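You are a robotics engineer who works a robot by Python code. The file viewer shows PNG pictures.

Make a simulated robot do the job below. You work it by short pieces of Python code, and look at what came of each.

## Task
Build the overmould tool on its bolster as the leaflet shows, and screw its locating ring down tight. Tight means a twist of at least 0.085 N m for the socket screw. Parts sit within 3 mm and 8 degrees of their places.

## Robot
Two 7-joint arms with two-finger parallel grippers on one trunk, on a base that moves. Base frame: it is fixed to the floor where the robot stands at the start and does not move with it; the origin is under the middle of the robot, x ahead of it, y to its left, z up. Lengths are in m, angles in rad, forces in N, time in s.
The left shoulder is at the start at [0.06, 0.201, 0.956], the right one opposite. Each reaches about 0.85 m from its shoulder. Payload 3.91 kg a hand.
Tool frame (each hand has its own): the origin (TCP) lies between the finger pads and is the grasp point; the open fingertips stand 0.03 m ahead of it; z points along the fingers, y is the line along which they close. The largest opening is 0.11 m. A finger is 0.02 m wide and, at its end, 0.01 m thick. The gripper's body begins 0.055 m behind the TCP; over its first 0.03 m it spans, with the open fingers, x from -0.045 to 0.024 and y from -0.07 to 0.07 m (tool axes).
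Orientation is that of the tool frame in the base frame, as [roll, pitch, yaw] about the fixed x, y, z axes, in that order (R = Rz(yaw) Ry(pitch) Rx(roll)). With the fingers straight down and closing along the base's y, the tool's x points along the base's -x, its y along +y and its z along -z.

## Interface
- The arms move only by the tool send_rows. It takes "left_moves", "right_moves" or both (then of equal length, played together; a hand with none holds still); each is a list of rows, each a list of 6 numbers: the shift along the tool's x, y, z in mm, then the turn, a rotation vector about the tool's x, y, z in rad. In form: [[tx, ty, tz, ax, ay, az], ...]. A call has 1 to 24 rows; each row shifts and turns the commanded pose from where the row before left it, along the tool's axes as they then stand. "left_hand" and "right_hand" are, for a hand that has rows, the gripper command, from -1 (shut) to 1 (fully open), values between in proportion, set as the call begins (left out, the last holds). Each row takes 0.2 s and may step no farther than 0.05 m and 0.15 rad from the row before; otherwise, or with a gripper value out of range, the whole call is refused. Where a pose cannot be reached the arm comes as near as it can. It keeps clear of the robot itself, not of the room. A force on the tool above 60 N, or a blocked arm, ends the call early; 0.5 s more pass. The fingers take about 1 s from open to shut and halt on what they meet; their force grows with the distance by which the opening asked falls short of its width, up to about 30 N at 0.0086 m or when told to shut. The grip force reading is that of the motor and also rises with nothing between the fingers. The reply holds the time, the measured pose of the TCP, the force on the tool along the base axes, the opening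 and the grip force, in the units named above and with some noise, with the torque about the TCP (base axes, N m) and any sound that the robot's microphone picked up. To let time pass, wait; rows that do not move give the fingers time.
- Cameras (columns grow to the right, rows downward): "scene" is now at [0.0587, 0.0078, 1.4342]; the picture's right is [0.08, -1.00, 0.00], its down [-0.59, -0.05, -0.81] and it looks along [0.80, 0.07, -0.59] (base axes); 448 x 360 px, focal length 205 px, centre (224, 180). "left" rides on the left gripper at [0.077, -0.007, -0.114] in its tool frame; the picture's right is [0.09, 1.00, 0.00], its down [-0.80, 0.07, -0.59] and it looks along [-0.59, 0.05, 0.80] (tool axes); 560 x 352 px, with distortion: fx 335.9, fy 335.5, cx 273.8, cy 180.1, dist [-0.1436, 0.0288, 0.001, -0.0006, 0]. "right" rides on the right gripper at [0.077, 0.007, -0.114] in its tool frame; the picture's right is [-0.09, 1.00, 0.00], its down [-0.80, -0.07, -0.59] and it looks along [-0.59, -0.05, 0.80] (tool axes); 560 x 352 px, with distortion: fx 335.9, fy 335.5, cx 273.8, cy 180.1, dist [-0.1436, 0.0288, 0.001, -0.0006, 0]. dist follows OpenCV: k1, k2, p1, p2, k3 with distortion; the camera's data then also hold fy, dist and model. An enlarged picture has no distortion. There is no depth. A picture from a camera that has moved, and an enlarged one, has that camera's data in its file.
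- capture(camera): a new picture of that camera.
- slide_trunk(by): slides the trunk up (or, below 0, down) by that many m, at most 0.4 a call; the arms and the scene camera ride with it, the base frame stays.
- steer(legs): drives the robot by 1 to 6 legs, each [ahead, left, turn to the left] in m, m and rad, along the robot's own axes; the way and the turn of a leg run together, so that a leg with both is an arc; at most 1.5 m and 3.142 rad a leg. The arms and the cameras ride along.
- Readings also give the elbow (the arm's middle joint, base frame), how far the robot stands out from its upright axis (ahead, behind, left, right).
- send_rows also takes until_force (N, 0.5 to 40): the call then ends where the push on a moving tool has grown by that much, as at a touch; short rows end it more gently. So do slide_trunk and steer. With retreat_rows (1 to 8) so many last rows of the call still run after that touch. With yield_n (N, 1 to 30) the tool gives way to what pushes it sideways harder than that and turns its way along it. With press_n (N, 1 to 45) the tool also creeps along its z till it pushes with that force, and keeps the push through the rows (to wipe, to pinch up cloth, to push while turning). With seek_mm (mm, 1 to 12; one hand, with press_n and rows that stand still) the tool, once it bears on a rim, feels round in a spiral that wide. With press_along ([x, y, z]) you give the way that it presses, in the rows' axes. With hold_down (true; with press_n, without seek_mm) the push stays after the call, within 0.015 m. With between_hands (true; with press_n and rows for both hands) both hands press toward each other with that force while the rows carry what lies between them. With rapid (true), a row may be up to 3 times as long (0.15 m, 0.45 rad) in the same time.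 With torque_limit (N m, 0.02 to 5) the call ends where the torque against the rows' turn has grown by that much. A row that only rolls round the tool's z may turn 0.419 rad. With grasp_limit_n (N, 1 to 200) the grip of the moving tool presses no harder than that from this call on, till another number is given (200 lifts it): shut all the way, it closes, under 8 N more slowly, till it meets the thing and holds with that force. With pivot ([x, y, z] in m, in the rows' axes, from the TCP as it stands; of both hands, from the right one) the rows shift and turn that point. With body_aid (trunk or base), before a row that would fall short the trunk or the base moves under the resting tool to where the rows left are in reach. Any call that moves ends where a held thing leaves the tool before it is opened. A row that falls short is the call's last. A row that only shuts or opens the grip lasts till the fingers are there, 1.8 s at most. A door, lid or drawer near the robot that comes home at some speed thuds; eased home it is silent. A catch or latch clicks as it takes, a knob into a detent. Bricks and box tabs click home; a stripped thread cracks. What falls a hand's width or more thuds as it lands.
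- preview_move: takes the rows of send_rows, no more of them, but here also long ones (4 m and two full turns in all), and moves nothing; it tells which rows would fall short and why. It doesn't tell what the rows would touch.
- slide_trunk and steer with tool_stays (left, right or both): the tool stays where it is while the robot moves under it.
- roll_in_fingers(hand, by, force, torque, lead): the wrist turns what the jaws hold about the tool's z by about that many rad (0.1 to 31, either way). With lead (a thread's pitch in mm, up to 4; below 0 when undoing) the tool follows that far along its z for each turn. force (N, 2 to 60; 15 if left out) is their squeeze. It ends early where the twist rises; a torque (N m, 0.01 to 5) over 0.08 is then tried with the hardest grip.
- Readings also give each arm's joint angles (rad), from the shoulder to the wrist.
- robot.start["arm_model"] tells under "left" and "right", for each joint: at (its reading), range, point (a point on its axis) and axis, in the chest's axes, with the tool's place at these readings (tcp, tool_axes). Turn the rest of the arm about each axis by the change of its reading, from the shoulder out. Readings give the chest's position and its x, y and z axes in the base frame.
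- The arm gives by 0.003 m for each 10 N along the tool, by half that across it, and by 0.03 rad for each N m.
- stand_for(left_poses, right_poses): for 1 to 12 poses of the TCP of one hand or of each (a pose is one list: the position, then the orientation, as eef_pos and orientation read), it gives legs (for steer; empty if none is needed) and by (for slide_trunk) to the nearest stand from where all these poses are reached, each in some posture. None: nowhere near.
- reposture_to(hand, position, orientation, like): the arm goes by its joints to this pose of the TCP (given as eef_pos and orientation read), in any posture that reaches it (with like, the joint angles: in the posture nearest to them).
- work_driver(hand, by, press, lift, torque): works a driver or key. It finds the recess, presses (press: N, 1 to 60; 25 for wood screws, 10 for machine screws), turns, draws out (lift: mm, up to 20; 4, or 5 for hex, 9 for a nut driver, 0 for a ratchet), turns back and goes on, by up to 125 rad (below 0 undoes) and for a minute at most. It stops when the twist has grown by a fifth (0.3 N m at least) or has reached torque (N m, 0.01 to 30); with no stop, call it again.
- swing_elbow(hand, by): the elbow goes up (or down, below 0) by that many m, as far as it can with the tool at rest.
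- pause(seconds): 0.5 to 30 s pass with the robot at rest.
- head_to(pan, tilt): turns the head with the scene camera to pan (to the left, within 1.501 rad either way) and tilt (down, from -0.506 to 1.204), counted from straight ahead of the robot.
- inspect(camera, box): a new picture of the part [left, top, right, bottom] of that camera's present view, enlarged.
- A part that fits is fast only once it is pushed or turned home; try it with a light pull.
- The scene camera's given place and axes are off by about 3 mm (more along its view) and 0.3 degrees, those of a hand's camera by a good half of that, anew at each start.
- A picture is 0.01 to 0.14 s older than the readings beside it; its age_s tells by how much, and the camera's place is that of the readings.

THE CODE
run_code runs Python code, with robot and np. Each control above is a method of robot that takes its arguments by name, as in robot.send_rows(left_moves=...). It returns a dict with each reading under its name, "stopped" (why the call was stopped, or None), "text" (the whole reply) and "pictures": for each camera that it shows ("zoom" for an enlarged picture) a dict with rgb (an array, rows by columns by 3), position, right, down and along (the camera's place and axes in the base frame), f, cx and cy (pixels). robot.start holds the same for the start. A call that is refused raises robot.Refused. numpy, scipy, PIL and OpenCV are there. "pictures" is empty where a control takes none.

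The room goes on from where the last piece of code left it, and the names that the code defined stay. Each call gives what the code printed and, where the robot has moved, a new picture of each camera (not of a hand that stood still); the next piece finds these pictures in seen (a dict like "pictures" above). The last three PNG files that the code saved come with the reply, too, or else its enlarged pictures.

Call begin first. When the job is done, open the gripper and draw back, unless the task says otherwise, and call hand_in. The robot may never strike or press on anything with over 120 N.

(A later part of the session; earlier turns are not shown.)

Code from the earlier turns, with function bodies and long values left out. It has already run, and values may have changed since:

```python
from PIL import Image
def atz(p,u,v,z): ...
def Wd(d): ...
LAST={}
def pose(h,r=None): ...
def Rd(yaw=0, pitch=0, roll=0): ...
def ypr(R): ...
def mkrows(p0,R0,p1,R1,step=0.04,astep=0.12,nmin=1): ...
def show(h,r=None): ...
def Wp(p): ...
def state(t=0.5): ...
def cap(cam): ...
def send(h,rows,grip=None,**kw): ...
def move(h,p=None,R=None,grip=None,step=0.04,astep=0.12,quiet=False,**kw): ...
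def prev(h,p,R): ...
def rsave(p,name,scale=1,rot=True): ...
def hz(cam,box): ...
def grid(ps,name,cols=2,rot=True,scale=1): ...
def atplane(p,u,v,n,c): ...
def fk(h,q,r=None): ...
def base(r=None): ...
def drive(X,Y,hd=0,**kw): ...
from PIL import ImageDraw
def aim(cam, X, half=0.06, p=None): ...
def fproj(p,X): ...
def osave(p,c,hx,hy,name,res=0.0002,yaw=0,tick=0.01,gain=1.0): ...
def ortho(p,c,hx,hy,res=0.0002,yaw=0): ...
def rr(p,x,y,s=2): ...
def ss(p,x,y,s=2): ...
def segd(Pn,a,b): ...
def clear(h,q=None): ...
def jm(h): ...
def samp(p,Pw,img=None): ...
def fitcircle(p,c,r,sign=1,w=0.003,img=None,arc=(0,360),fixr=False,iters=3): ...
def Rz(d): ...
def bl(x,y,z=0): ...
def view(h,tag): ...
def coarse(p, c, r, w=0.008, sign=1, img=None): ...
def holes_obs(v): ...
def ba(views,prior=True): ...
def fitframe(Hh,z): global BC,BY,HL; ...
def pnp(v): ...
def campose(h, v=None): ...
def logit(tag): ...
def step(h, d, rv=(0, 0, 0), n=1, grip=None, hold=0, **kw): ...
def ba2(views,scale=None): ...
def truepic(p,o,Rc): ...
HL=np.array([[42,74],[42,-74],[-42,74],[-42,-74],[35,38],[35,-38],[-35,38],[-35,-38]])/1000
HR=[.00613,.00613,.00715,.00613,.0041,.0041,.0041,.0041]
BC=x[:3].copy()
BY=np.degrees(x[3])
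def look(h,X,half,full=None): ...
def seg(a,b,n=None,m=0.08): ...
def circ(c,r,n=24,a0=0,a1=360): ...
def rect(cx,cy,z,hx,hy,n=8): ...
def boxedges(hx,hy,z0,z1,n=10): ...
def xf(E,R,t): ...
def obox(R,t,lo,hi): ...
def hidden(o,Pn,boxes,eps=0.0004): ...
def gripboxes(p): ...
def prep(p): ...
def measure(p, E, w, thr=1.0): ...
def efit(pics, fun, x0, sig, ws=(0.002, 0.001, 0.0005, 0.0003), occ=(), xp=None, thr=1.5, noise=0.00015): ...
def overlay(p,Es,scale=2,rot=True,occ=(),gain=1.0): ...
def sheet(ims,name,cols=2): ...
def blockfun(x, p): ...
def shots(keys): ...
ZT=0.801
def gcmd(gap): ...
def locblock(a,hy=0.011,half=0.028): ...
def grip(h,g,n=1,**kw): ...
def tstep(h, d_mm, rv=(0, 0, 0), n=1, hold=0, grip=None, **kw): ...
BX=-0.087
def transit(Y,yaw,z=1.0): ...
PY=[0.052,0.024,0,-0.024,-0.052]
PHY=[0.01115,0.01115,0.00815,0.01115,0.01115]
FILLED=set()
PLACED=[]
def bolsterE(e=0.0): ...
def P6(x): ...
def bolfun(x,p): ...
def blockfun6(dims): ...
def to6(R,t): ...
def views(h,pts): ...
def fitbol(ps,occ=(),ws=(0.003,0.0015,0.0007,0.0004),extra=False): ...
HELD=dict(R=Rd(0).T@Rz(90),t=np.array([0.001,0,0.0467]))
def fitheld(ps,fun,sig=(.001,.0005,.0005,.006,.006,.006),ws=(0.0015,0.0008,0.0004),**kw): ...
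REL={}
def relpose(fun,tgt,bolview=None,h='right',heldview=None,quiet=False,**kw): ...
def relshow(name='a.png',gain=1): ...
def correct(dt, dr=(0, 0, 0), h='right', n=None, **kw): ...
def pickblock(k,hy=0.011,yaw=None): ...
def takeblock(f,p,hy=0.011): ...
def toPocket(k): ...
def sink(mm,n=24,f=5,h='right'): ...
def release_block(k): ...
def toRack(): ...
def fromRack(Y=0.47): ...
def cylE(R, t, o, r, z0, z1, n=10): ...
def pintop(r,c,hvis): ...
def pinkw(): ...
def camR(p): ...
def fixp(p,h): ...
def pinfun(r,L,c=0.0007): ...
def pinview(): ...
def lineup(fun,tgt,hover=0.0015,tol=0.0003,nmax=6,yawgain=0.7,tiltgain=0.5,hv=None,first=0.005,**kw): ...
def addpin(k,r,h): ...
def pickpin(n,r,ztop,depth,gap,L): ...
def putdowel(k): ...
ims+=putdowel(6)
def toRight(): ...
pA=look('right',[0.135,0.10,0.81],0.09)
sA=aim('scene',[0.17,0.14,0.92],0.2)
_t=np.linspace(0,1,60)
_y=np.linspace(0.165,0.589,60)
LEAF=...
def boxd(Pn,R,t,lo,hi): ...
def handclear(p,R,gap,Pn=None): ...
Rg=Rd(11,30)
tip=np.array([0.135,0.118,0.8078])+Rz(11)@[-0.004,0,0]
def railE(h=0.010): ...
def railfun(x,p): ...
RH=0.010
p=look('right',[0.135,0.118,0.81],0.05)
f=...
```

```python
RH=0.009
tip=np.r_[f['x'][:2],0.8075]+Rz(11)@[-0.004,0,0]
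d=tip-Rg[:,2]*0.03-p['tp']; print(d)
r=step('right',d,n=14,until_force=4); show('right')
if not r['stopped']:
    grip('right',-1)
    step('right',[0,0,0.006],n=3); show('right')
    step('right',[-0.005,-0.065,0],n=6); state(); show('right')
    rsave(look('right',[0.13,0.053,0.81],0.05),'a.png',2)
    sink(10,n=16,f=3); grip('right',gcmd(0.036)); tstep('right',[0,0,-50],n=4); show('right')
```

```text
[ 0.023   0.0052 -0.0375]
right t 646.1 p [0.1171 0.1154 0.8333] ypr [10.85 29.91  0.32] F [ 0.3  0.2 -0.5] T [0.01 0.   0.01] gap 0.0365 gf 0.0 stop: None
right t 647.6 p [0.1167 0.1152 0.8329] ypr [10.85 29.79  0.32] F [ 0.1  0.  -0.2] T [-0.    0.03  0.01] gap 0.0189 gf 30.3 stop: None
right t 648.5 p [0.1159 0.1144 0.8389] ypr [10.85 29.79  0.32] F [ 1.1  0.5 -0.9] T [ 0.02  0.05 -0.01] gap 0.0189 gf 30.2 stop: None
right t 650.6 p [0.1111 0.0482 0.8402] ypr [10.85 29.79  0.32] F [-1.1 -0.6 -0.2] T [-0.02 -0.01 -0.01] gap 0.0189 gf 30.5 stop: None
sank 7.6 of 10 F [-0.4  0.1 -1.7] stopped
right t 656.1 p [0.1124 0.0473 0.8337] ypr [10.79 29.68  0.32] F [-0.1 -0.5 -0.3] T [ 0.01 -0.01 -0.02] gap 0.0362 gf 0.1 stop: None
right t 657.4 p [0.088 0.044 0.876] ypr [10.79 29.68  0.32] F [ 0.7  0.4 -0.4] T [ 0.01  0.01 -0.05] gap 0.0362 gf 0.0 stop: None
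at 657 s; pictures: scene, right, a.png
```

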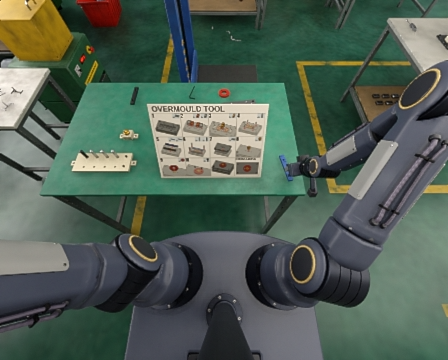

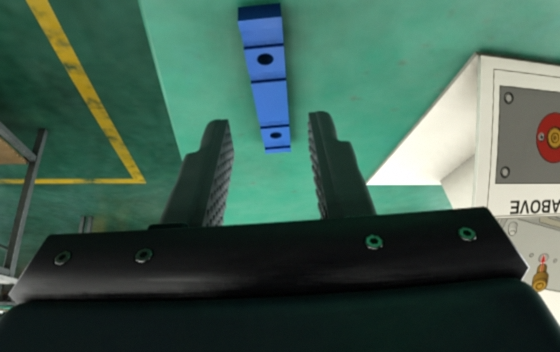

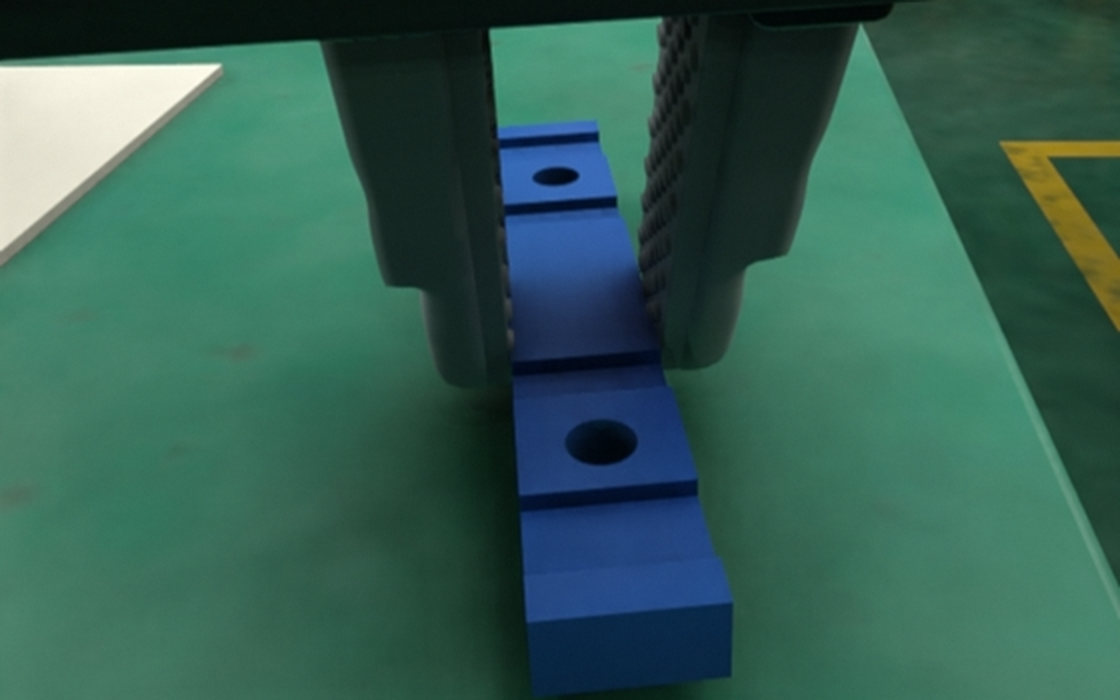

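```python
def overlay(p,Es,scale=2,rot=True,occ=(),gain=1.0):
    im=Image.fromarray(np.clip(p['rgb']*float(gain),0,255).astype(np.uint8)); im=im.resize((int(im.width*scale),int(im.height*scale)),Image.LANCZOS); d=ImageDraw.Draw(im)
    for (E,own),col in zip(Es,[(255,60,60),(255,255,0),(0,255,255),(255,0,255)]*5):
        if len(Es)==1: col=(255,255,0)
        vis=~hidden(p['position'],E[:,:3],list(own)+list(occ)+gripboxes(p))
        for u,v in fproj(p,E[vis,:3])*scale-0.5: d.rectangle([u-1,v-1,u+1,v+1],fill=col)
    return im.rotate(180) if rot else im
def locrail(X,yaw,ws=(0.003,0.002,0.001,0.0005)):
    pp,R=pose('right'); u=Rz(yaw)@[0,1,0]
    ps=views('right',[(np.r_[X[:2],0.81]+s*0.03*u,0.03) for s in (1,-1)])
    f=efit(ps,railfun,[X[0],X[1],ZT,0,0,np.radians(yaw)],[.004,.004,.0005,.002,.002,.05],ws=ws); p=ps[0]
    f['d']=p['tR'].T@(f['x'][:3]-p['tp'])*1000; f['dy']=(np.degrees(f['x'][5])-90-ypr(p['tR'])[0]+90)%180-90
    print('rail',f['x'][:3],np.degrees(f['x'][5]),f['n'],round(f['inl'],2),'in tool',f['d'],f['dy'])
    return f,[overlay(p,[railfun(f['x'],p)],1.5,gain=1.3) for p in ps]
print(handclear([0.13,0.052,0.835],Rd(11,0),0.036))
move('right',[0.11,0.04,0.89],Rd(11,0)); move('right',[0.13,0.052,0.858],Rd(11,0),step=0.015); jm('right'); state()
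f,ims=locrail([0.13,0.052],101); sheet(ims,'a.png')
```

```text
{'fing': np.float64(0.074), 'body': np.float64(0.036), 'wrist': np.float64(0.054), 'cam': np.float64(0.083)}
right t 658.8 p [0.1081 0.0398 0.8902] ypr [10.91  0.06 -0.02] F [ 0.2 -0.2  0.2] T [-0.01 -0.02 -0.04] gap 0.0362 gf 0.0 stop: None
right t 659.8 p [0.1298 0.0527 0.8589] ypr [10.91  0.17 -0.02] F [-0.3  0.9  1.1] T [ 0.03 -0.02 -0.01] gap 0.0362 gf 0.1 stop: None
right q [0.037, 0.901, -0.237, 1.658, -0.3, 0.552, -0.119] elbow [-0.0334  0.0364  1.3296] {'upper': np.float64(0.333), 'fore': np.float64(0.084), 'hand': np.float64(0.013), 'cam': np.float64(0.132)} chest 1.1345
rail [0.1303 0.0529 0.8016] 101.0159325596771 102 0.99 in tool [-0.432   0.6054 57.2657] 0.024128285906186875
at 660 s; pictures: scene, right, a.png
```

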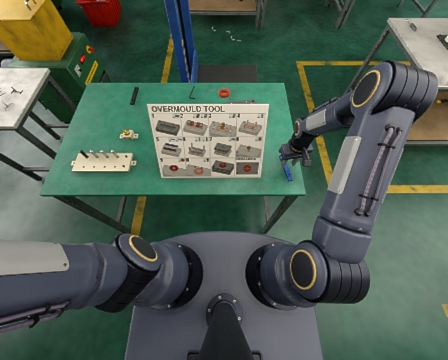

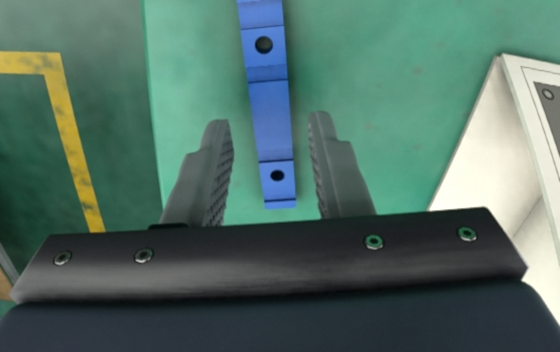

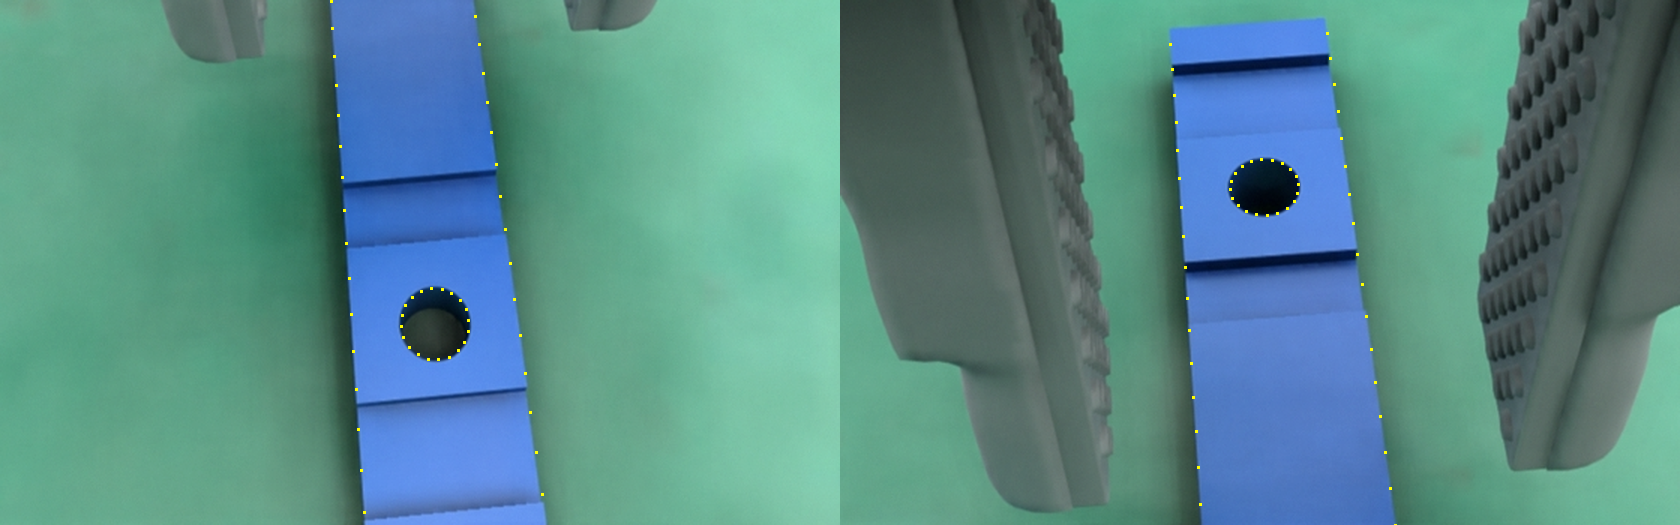

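```python
def railviews():
    pp,R=pose('right'); return [(pp+R@(HELD['t']+[s*0.034,0,-0.009]),0.028) for s in (1,-1)]
def takerail(f):
    d=f['d']; tstep('right',[d[0],d[1],0],[0,0,-f['dy']]); r=tstep('right',[0,0,d[2]-34.8],n=8,until_force=5); assert not r['stopped']
    grip('right',-1)
    tstep('right',[0,0,-10],n=4); tstep('right',[0,0,-40],n=4); state(); show('right')
    HELD['R']=Rd(0).T@Rz(90); HELD['t']=np.array([0,0,0.0348])
    ps=views('right',railviews()); fh=fitheld(ps,railfun,sig=(.001,.0005,.001,.015,.015,.01)); HELD['t']=fh['tt'].copy(); HELD['R']=fh['Rt'].copy()
    print(fh['tt']*1000,np.degrees(fh['x'][3:]),fh['sd']*1000,fh['n'],fh['inl'])
    return [overlay(p,[railfun(fh['x'],p)],1.5,gain=1.3) for p in ps]
sheet(takerail(f),'a.png')
```

```text
right t 663.8 p [0.1315 0.0535 0.8356] ypr [11.48  0.06  0.09] F [-0.1 -0.1  0. ] T [-0.02 -0.02  0.  ] gap 0.019 gf 29.8 stop: None
right t 666.6 p [0.1313 0.0514 0.887 ] ypr [11.48  0.06  0.09] F [ 0.8 -0.2 -1.3] T [ 0.   -0.01 -0.02] gap 0.019 gf 29.8 stop: None
[ 0.3516  0.081  34.1705] [  0.0543  -0.1941 101.3937] [ 0.2642  0.1241  0.4559 13.749   7.0513  1.3403] 70 0.8428571428571429
at 667 s; pictures: scene, right, a.png
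```

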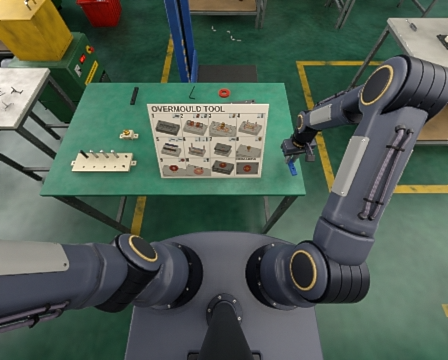

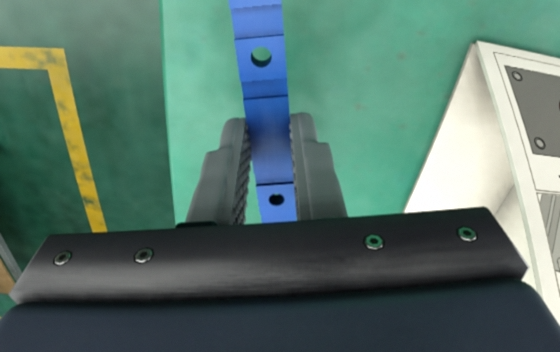

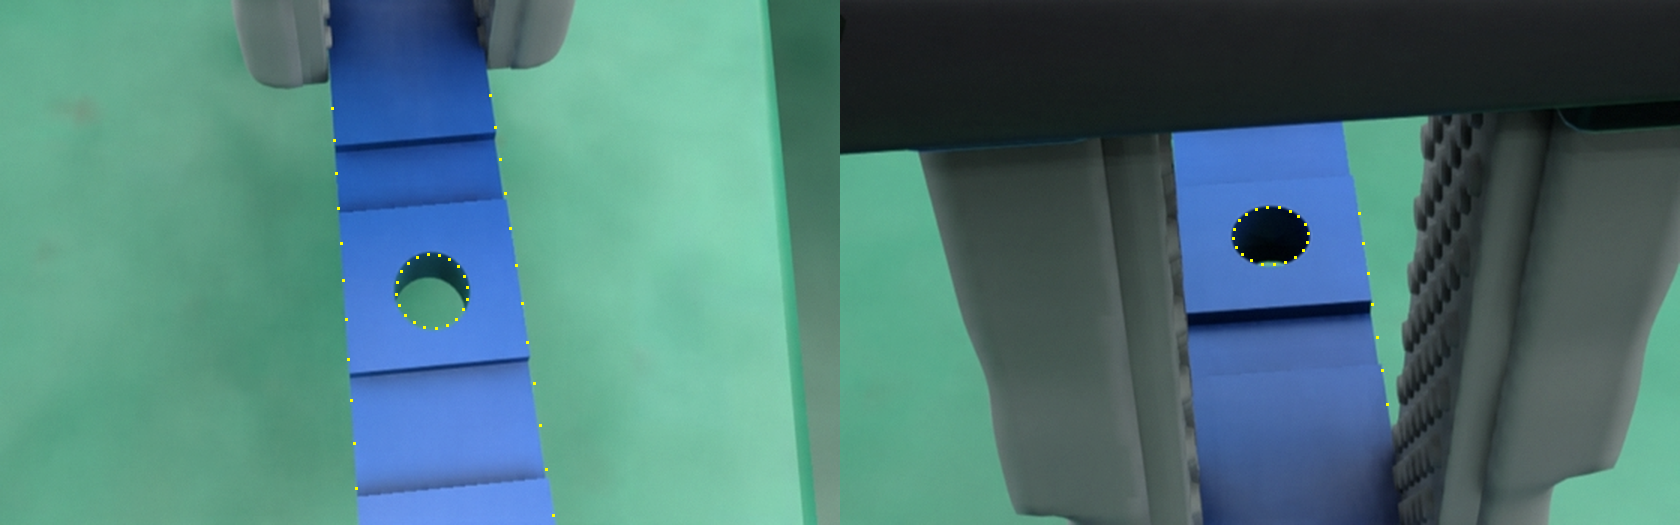

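```python
def railE(h=0.009):
    return np.vstack([seg((s*0.01,-0.064,z),(s*0.01,0.064,z),40,0.02) for s in (1,-1) for z in (0,h)]+[seg((-0.01,s*0.064,z),(0.01,s*0.064,z),6) for s in (1,-1) for z in (0,h)]+[circ([0,s*0.038,h],0.00425,24) for s in (1,-1)])
move('right',[0.13,0.0,0.93],None,quiet=True); move('right',[0.145,-0.03,1.02],Rd(0,0)); jm('right')
drive(-0.36,0.47,tool_stays='right'); jm('right')
drive(BX,0.47,until_force=10); show('right')
move('right',[0.47,0.15,1.0],Rd(-20,0),quiet=True); jm('right')
move('right',bl(0.035,0,0.035+0.04),Rd(BY-90,0),quiet=True); jm('right')
def relpose(fun,tgt,bolview=None,h='right',heldview=None,quiet=False,**kw):
    state(); pp,R=pose(h)
    hv=heldview or (pp+R@(HELD['t']-[0,0,0.012]),0.025); hv=hv if isinstance(hv,list) else [hv]
    ps=views(h,hv+(bolview or [(bl(*tgt[:2])+R@[0.012,0,0],0.055)]))
    fh=fitheld(ps[:len(hv)],fun,**kw); occ=fun(fh['x'],ps[0])[1]
    fb=fitbol(ps,occ=occ)
    Rb,tb=P6(fb['x']); Rh,th=P6(fh['x'])
    t=Rb.T@(th-tb)-np.array(tgt); r=to6(Rb.T@Rh,t)[3:]
    REL.update(ps=ps,fh=fh,fb=fb,t=t,r=r,Rb=Rb,th=th,fun=fun,occ=occ)
    if not quiet: print('off mm',np.round(t*1000,2),'deg',np.round(np.degrees(r),2),'| held',np.round(fh['tt']*1000,2),fh['n'],round(fh['inl'],2),'| bol',np.round((tb-BC)*1000,1),fb['n'],round(fb['inl'],2),'F',np.round(Wd(LAST[h+'_force']),1))
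    return t,r
def relshow(name='a.png',gain=1):
    ps=REL['ps']; sheet([overlay(p,[bolfun(REL['fb']['x'],p),REL['fun'](REL['fh']['x'],p)],2 if len(ps)<3 else 1.5,occ=REL['occ'],gain=gain) for p in ps],name,1 if len(ps)<3 else 2)
RK=dict(sig=(.0005,.0003,.0005,.006,.006,.005),ws=(0.0008,0.0004))
BV=[(bl(0.0,0.045),0.04),(bl(0.0,-0.04),0.05)]
t,r=relpose(railfun,[0.035,0,0.009],heldview=railviews(),bolview=BV,**RK); relshow()
```

```text
right t 668.6 p [ 0.1438 -0.029   1.0187] ypr [-0.61 -0.   -0.15] F [-0.1 -0.  -0.6] T [-0.   -0.04 -0.01] gap 0.019 gf 30.4 stop: None
right q [0.07, 0.581, -0.255, 1.503, -0.241, 0.986, -0.143] elbow [-0.1114  0.0085  1.394 ] {'upper': np.float64(0.426), 'fore': np.float64(0.209), 'hand': np.float64(0.112), 'cam': np.float64(0.229)} chest 1.1345
base [-0.361   0.4691 -0.003 ] stop: None
right q [0.372, 0.667, -0.239, 1.185, -0.169, 1.121, -0.48] elbow [-0.1055  0.1048  1.358 ] {'upper': np.float64(0.388), 'fore': np.float64(0.208), 'hand': np.float64(0.111), 'cam': np.float64(0.228)} chest 1.135
base [-0.0861  0.4722  0.005 ] stop: None
right t 678.1 p [ 0.4191 -0.0245  1.0176] ypr [-0.38  0.06 -0.21] F [0.2 0.5 0.1] T [ 0.01 -0.02 -0.03] gap 0.019 gf 30.5 stop: None
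right q [-0.005, 0.749, -0.307, 1.316, -0.154, 1.026, 0.206] elbow [0.2023 0.1857 1.3676] {'upper': np.float64(0.171), 'fore': np.float64(0.189), 'hand': np.float64(0.186), 'cam': np.float64(0.14)} chest 1.1352
right q [-0.246, 1.037, -0.525, 1.321, 0.122, 0.84, 1.292] elbow [0.256  0.2789 1.3193] {'upper': np.float64(0.14), 'fore': np.float64(0.15), 'hand': np.float64(0.154), 'cam': np.float64(0.211)} chest 1.1355
off mm [-1.06 -0.28 33.07] deg [-0.3   0.28 -0.01] | held [ 0.42  0.02 34.1 ] 86 0.81 | bol [ 0.1  0.8 -0.9] 67 0.94 F [ 0.5  0.3 -0.1]
at 682 s; pictures: scene, right, left, a.png
```

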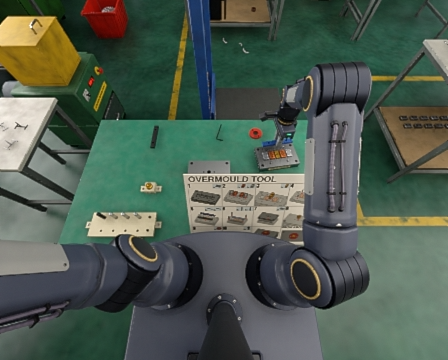

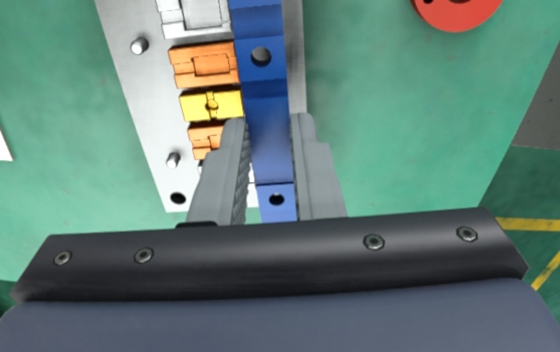

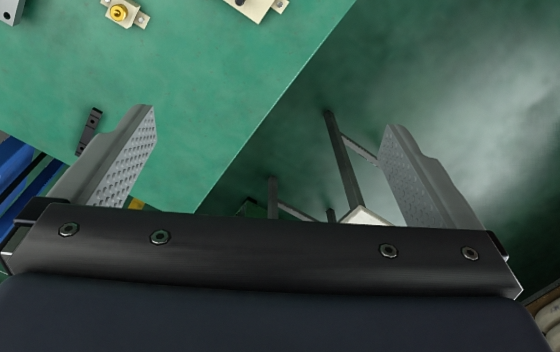

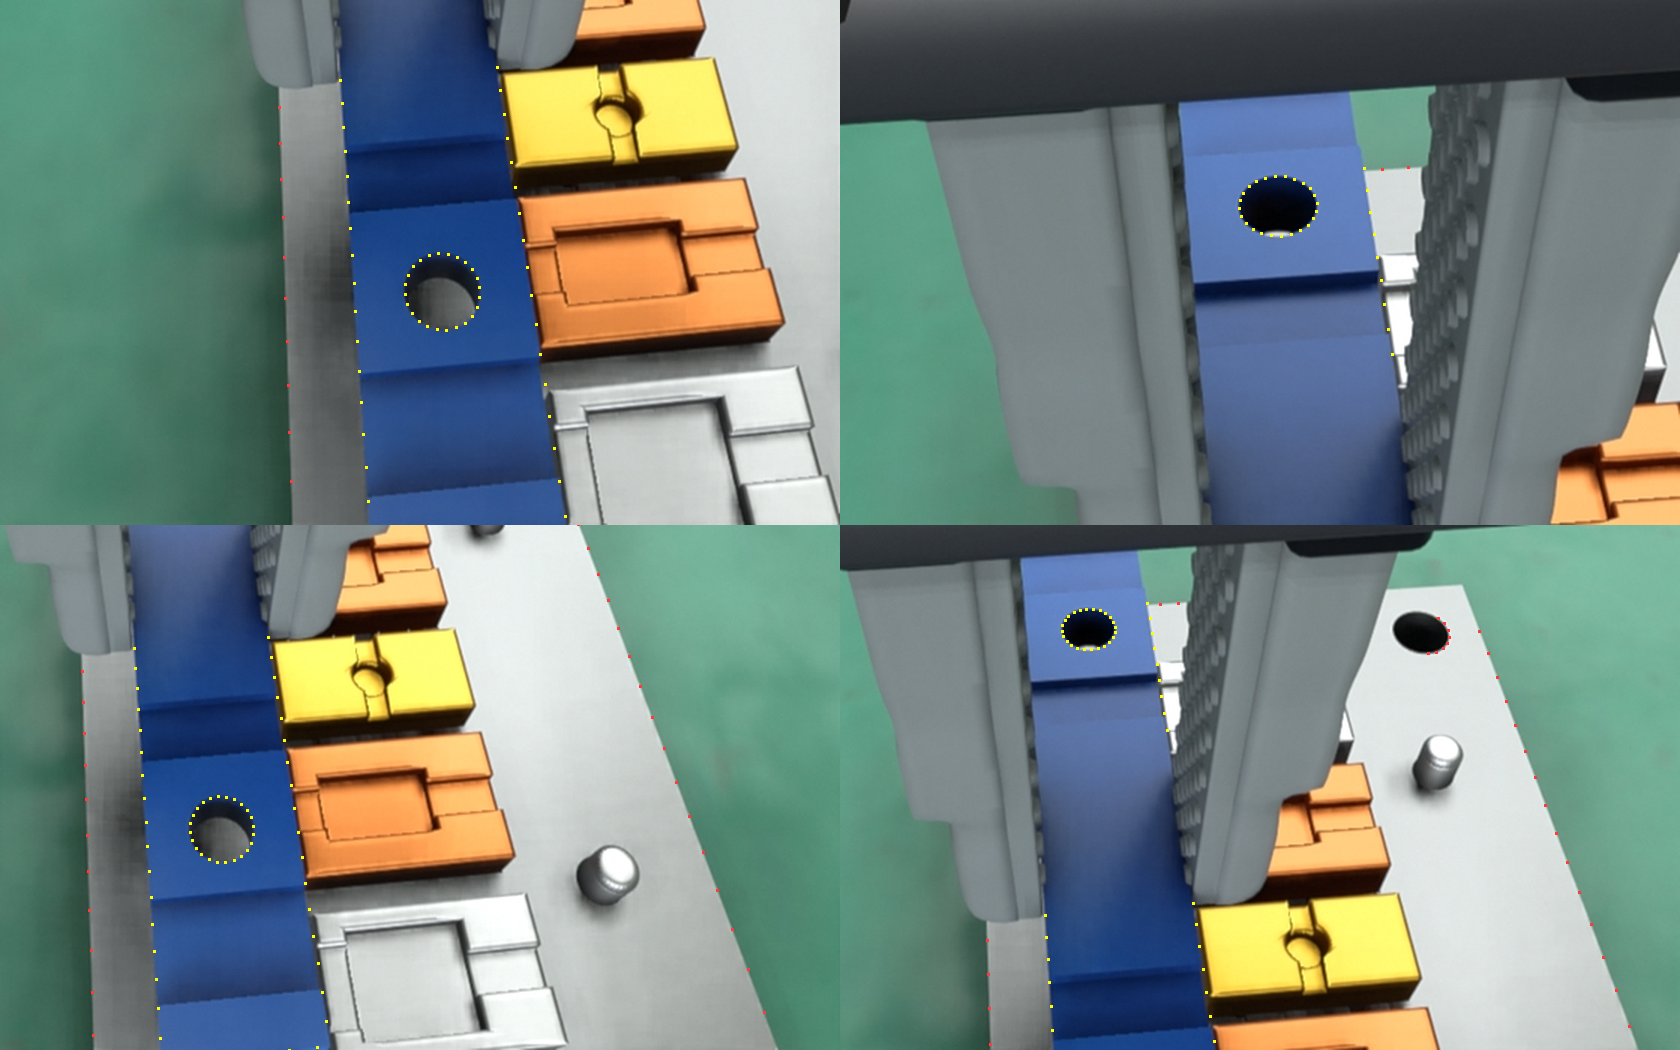

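```python
EXTRA=[rect(0,PY[k],0.0089,0.018,PHY[k]-0.00015,8) for k in range(5)]
def bolsterE(e=0.0):
    E=[rect(0,0,0,0.055,0.087,24)]
    for k in range(8):
        if ('h',k) not in FILLED: E.append(circ([*HL[k],0],HR[k],20))
    return np.vstack(E+EXTRA)
t,r=lineup(railfun,[0.035,0,0.009],hover=0.0015,tol=0.0004,hv=railviews,bolview=BV,tiltgain=0.8,**RK); relshow()
```

```text
off mm [-0.49 -0.5  32.28] deg [-0.2   0.86 -0.08] | held [ 0.44  0.02 34.09] 86 0.85 | bol [-0.   0.9 -0.4] 306 0.58 F [1.1 0.6 0.1]
off mm [0.24 0.62 4.67] deg [-0.01 -0.12  0.03] | held [ 0.4   0.07 34.13] 90 0.9 | bol [0.3 0.3 0.3] 235 0.67 F [ 0.1  0.  -0.4]
off mm [0.09 0.17 2.85] deg [-0.03 -0.09  0.05] | held [ 0.42  0.08 34.07] 89 0.89 | bol [0.2 0.3 0.5] 230 0.65 F [ 0.5 -0.9 -1.3]
off mm [-0.12 -0.33  1.93] deg [ 0.03 -0.07  0.05] | held [ 0.43  0.07 34.08] 90 0.88 | bol [ 0.  -0.3 -0.1] 228 0.66 F [ 0.7 -0.7 -0.9]
at 687 s; pictures: scene, right, a.png
```

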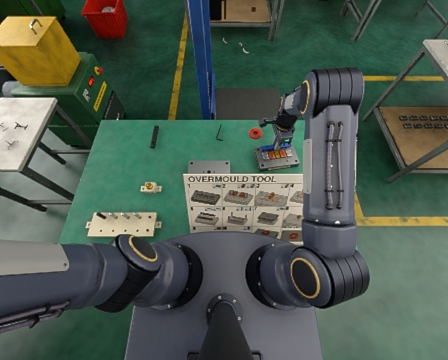

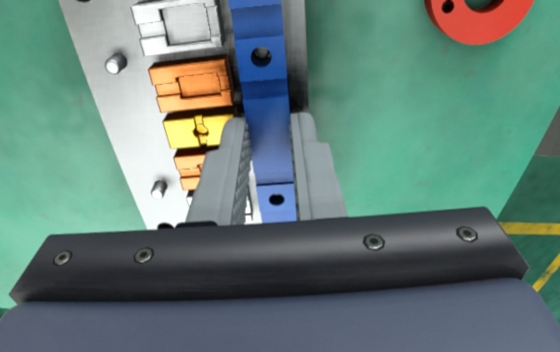

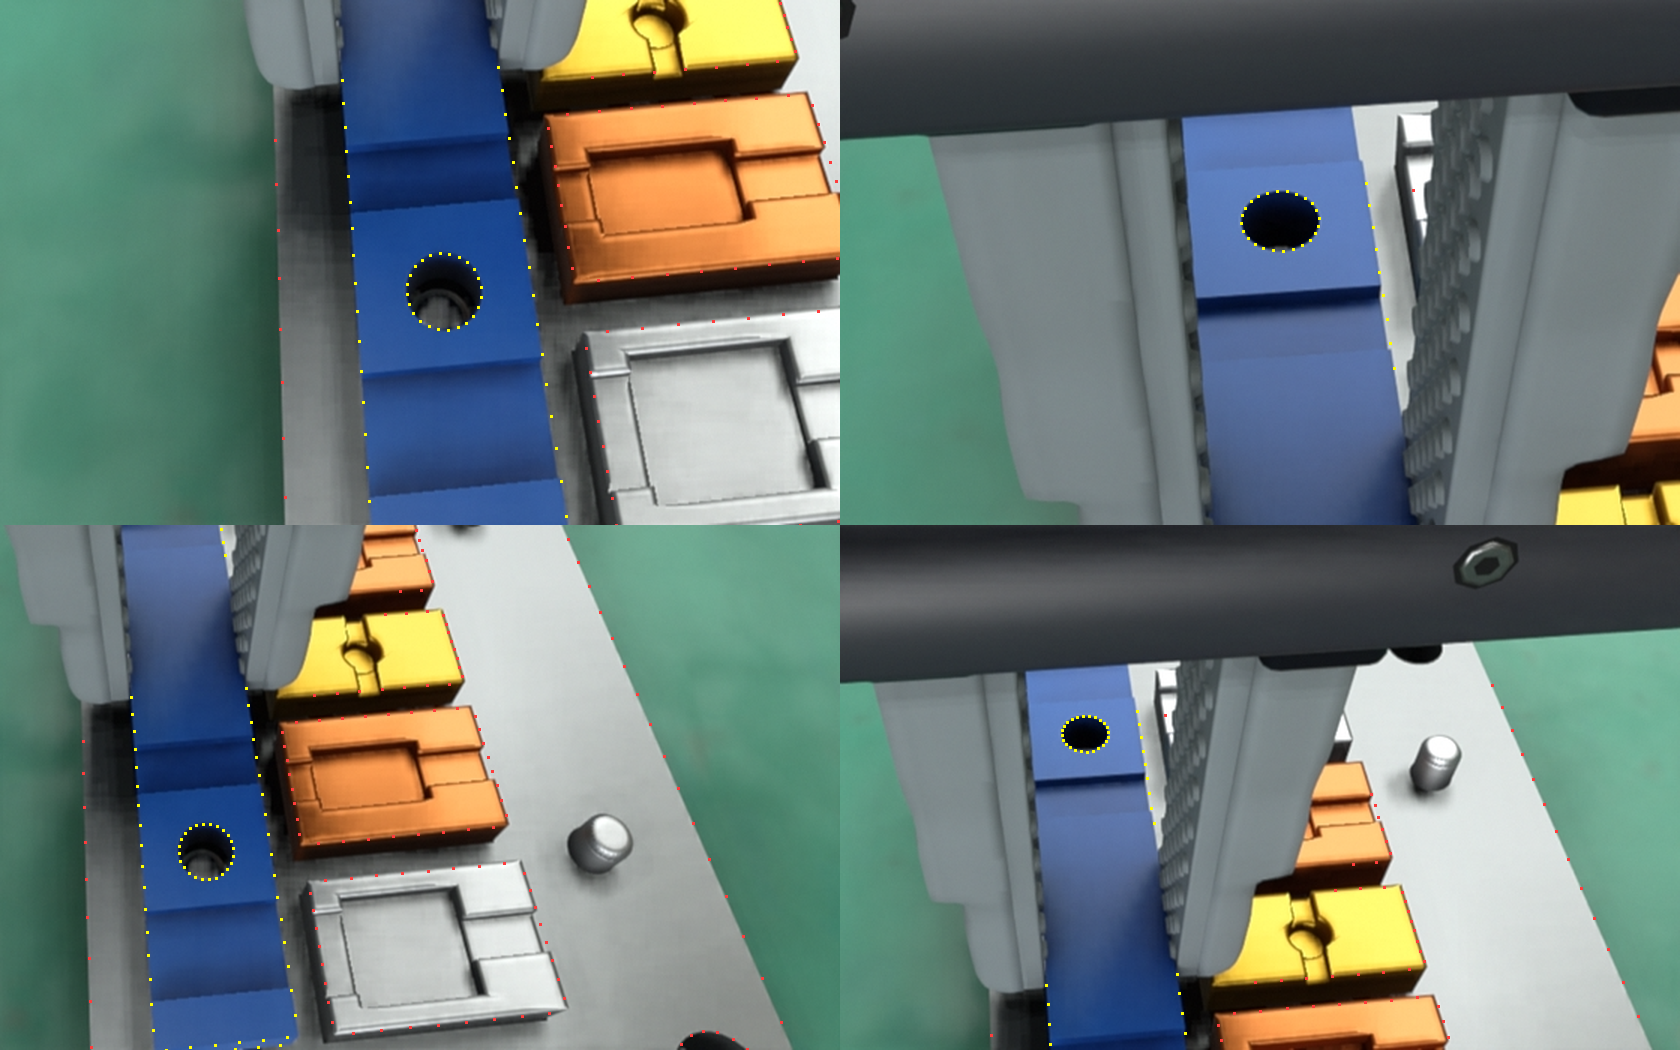

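```python
sink(10,n=24,f=3)
t,r=relpose(railfun,[0.035,0,0.0],heldview=railviews(),bolview=BV,**RK); relshow()
```

```text
sank 5.9 of 10 F [-0.4 -0.4 -1.5] stopped
off mm [0.84 0.31 5.13] deg [ 0.04 -0.05  0.11] | held [ 0.41  0.07 34.14] 90 0.9 | bol [ 0.7  0.9 -0.5] 231 0.68 F [-0.2  0.1 -1.1]
at 692 s; pictures: scene, right, a.png
```

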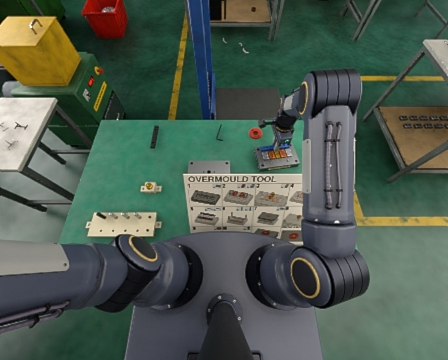

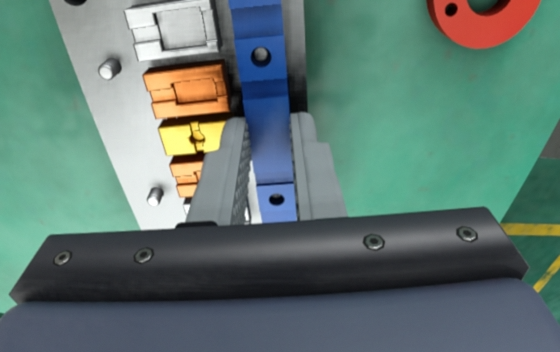

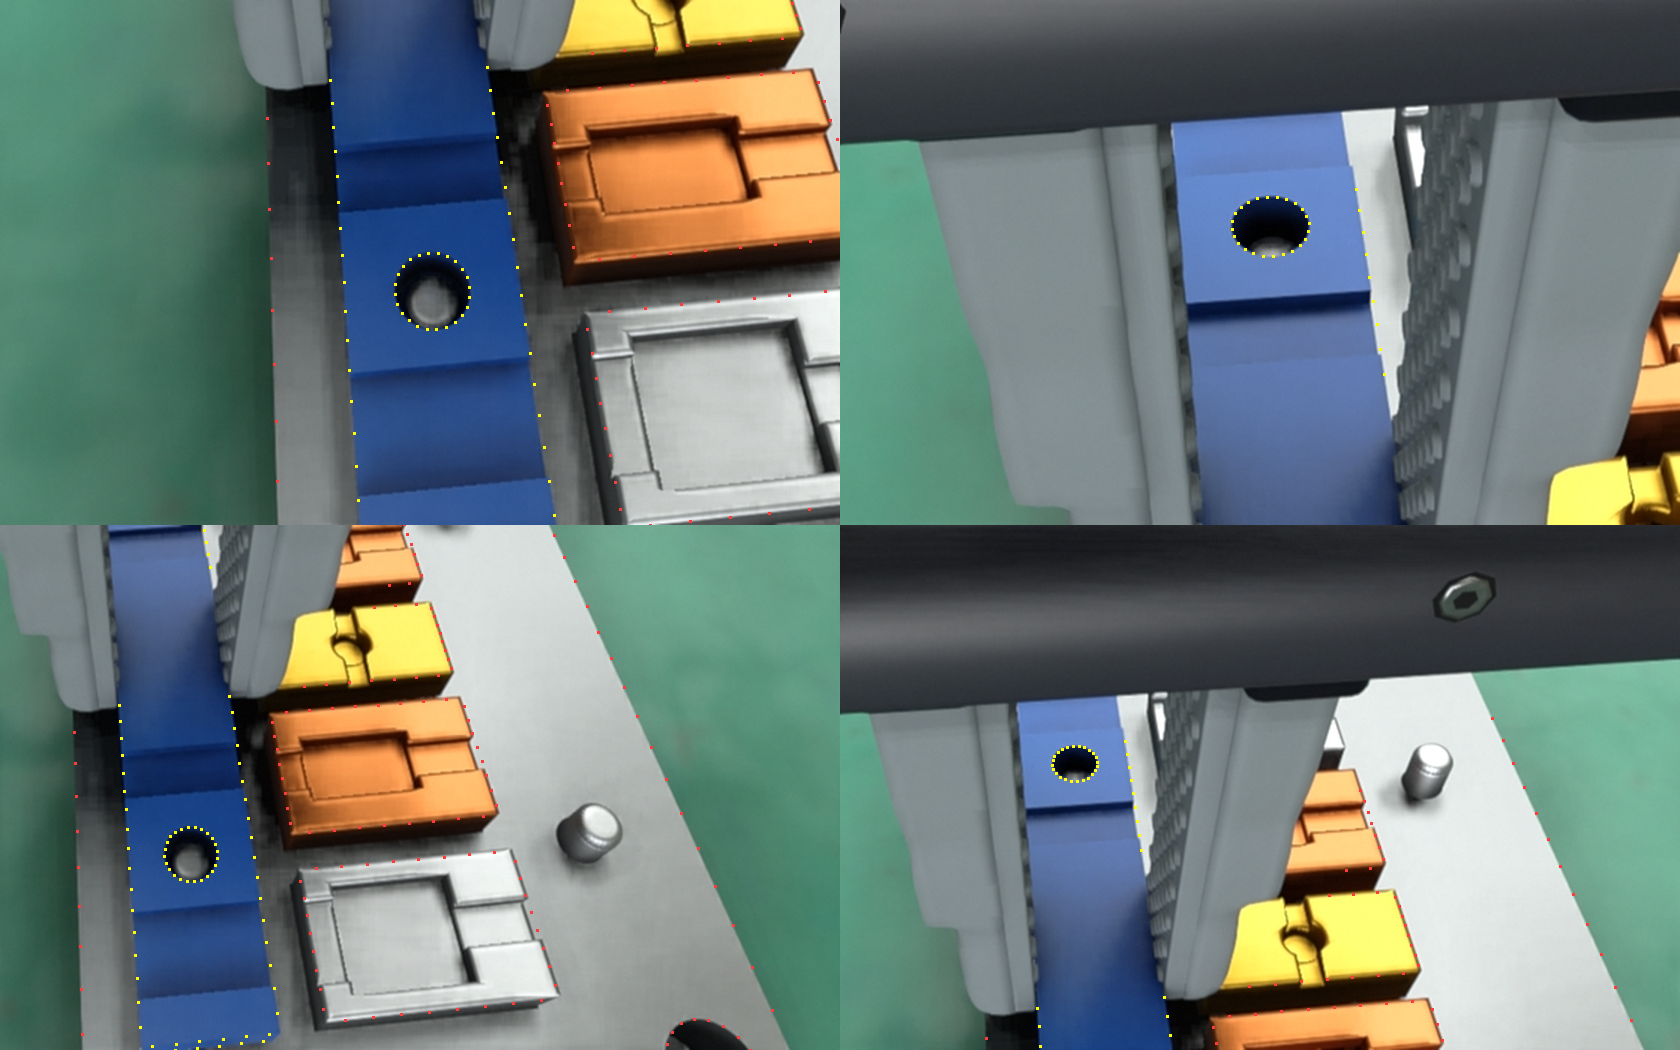

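```python
tstep('right',[0,0,-0.5])
grip('right',gcmd(0.026)); print(LAST.get('text','')[-200:])
tstep('right',[0,0,-30],n=4); grip('right',gcmd(0.07))
def checkrail(xr):
    ps=views('right',[(bl(xr,0.035,0.005),0.03),(bl(xr,-0.035,0.005),0.03),(bl(0,0.03),0.06)])
    occ=[obox(Rz(BY),bl(xr,0),[-0.01,-0.064,0],[0.01,0.064,0.012])]
    fb=fitbol(ps,occ=occ); Rb,tb=P6(fb['x'])
    f=efit(ps,railfun,to6(Rb,tb+Rb@[xr,0,0]),[.0005,.0005,.003,.03,.005,.005],ws=(0.002,0.001,0.0005)); R,t=P6(f['x'])
    print('rail in bolster',Rb.T@(t-tb)*1000,np.degrees(to6(Rb.T@R,t)[3:]),f['inl'])
    return [overlay(p,[bolfun(fb['x'],p),railfun(f['x'],p)],1.5,occ=occ) for p in ps]
sheet(checkrail(0.035),'a.png')
```

```text
right t 693.6 p [0.4879 0.2492 0.8704] ypr [-80.48  -0.     0.49] F [0.7 0.4 0.5] T [ 0.01  0.01 -0.01] gap 0.0261 gf 0.1 stop: None
, 0.287, 0.568, 0.287]
chest position: [0.557, 0.5676, 1.1355]
chest axes: [[0.6046, -0.7965, -0.0017], [0.7965, 0.6046, -0.0006], [0.0015, -0.001, 1.0]]
head pan, tilt: [0.002, 1.101]
stops so far: 1
right t 696.5 p [0.4874 0.2481 0.8999] ypr [-80.53  -0.     0.44] F [ 0.   0.4 -0.3] T [-0.01 -0.01  0.  ] gap 0.0701 gf 0.0 stop: None
rail in bolster [35.5266 -0.6031 -0.4683] [-0.6183  0.045  -0.0464] 0.8544776119402985
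at 697 s; pictures: scene, right, a.png
```

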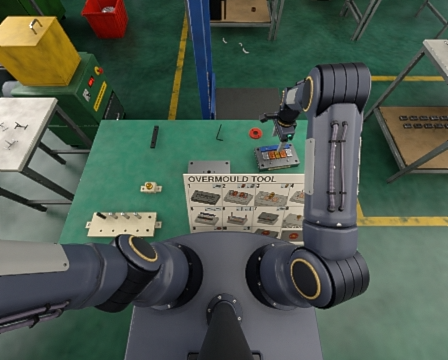

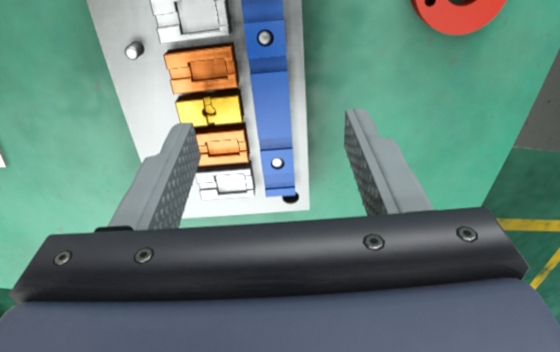

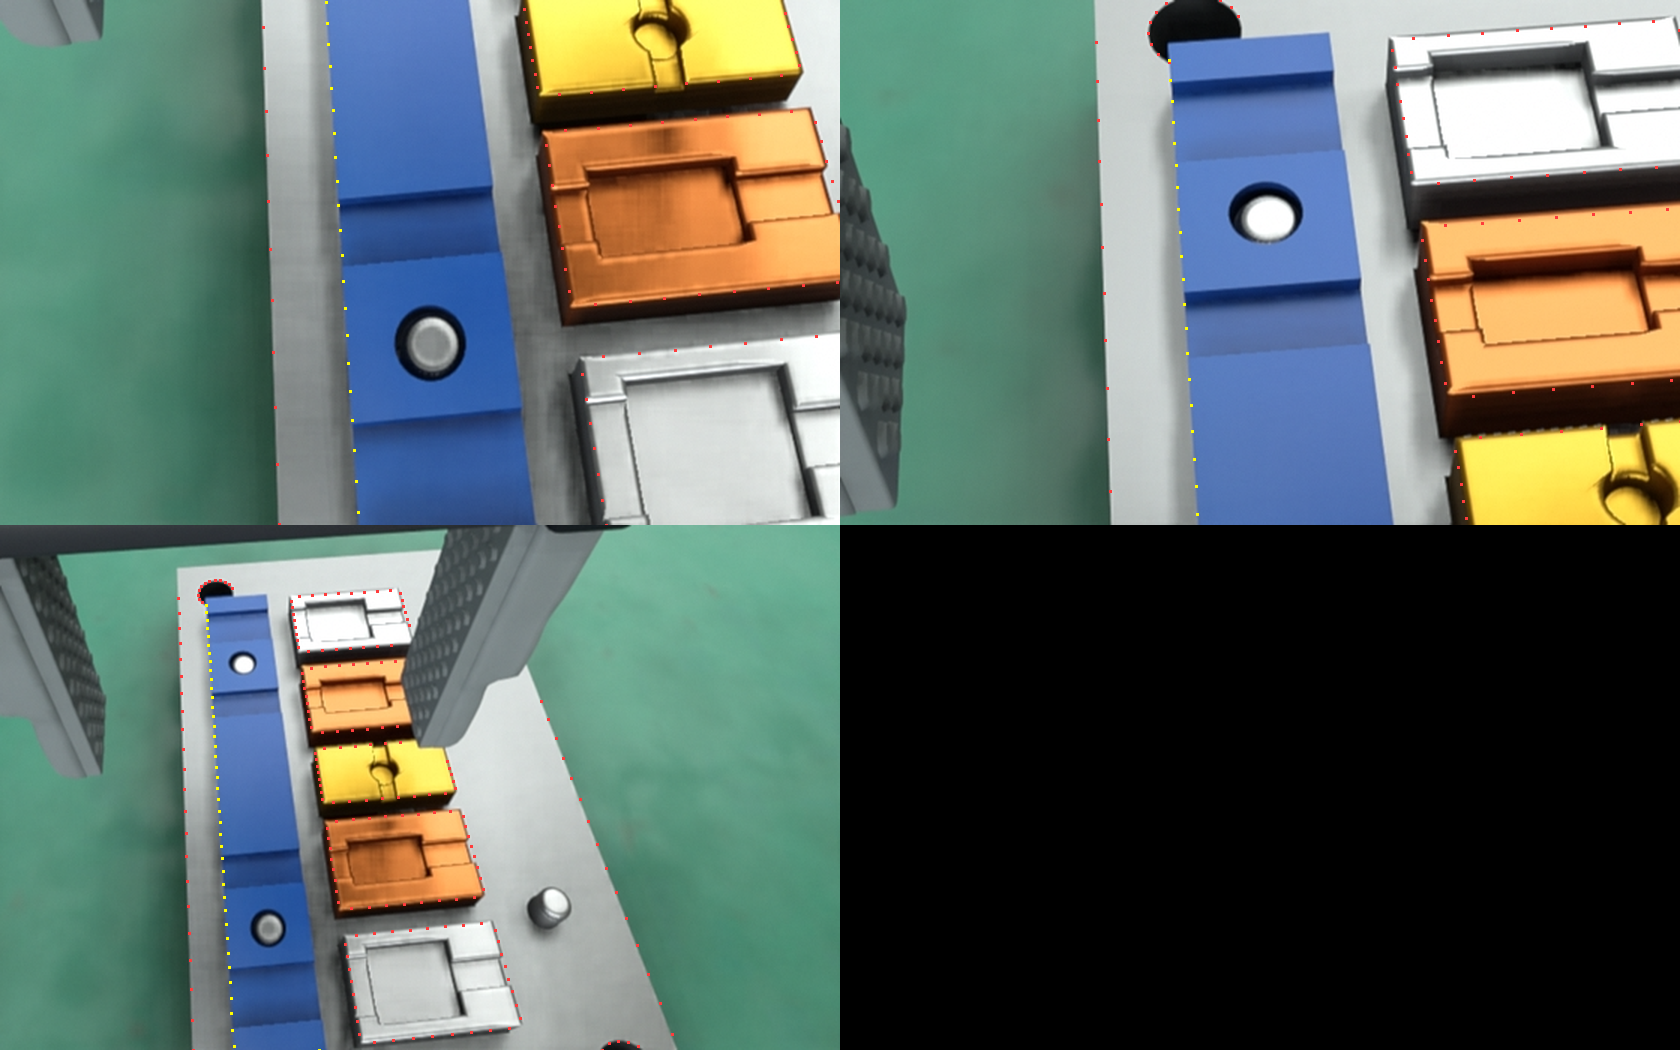

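```python
def addrail(xr):
    PLACED.append(([xr-0.0098,-0.064,0],[xr+0.0098,0.064,0.0088]))
    EXTRA.append(np.vstack([circ([xr,s*0.038,0.009],0.00425,16) for s in (1,-1)]))
addrail(0.035)
transit(0.735,0)
Rg=Rd(0,25)
move('right',[0.50,0.80,0.92],Rg,grip=gcmd(0.036)); jm('right'); state()
pA=look('right',[0.57,0.80,0.81],0.07); osave(pA,[0.57,0.80,0.81],0.09,0.05,'a.png',res=0.0002)
```

```text
base [-0.0858  0.7289 -0.004 ] stop: None
right q [-0.208, 0.761, -0.243, 1.445, -0.222, 0.969, 0.162] elbow [0.2043 0.4897 1.3859] {'upper': np.float64(0.175), 'fore': np.float64(0.189), 'hand': np.float64(0.176), 'cam': np.float64(0.124)} chest 1.1352
right t 709.1 p [0.5011 0.8012 0.919 ] ypr [ 0.14 25.04 -0.15] F [-0.8  0.4 -0.8] T [-0.01  0.01  0.  ] gap 0.0362 gf 0.0 stop: None
right q [-0.763, 1.232, -0.426, 1.314, -0.284, 0.471, 0.81] elbow [0.2051 0.6981 1.3159] {'upper': np.float64(0.155), 'fore': np.float64(0.175), 'hand': np.float64(0.233), 'cam': np.float64(0.234)} chest 1.1352
at 710 s; pictures: scene, right, left, a.png
```

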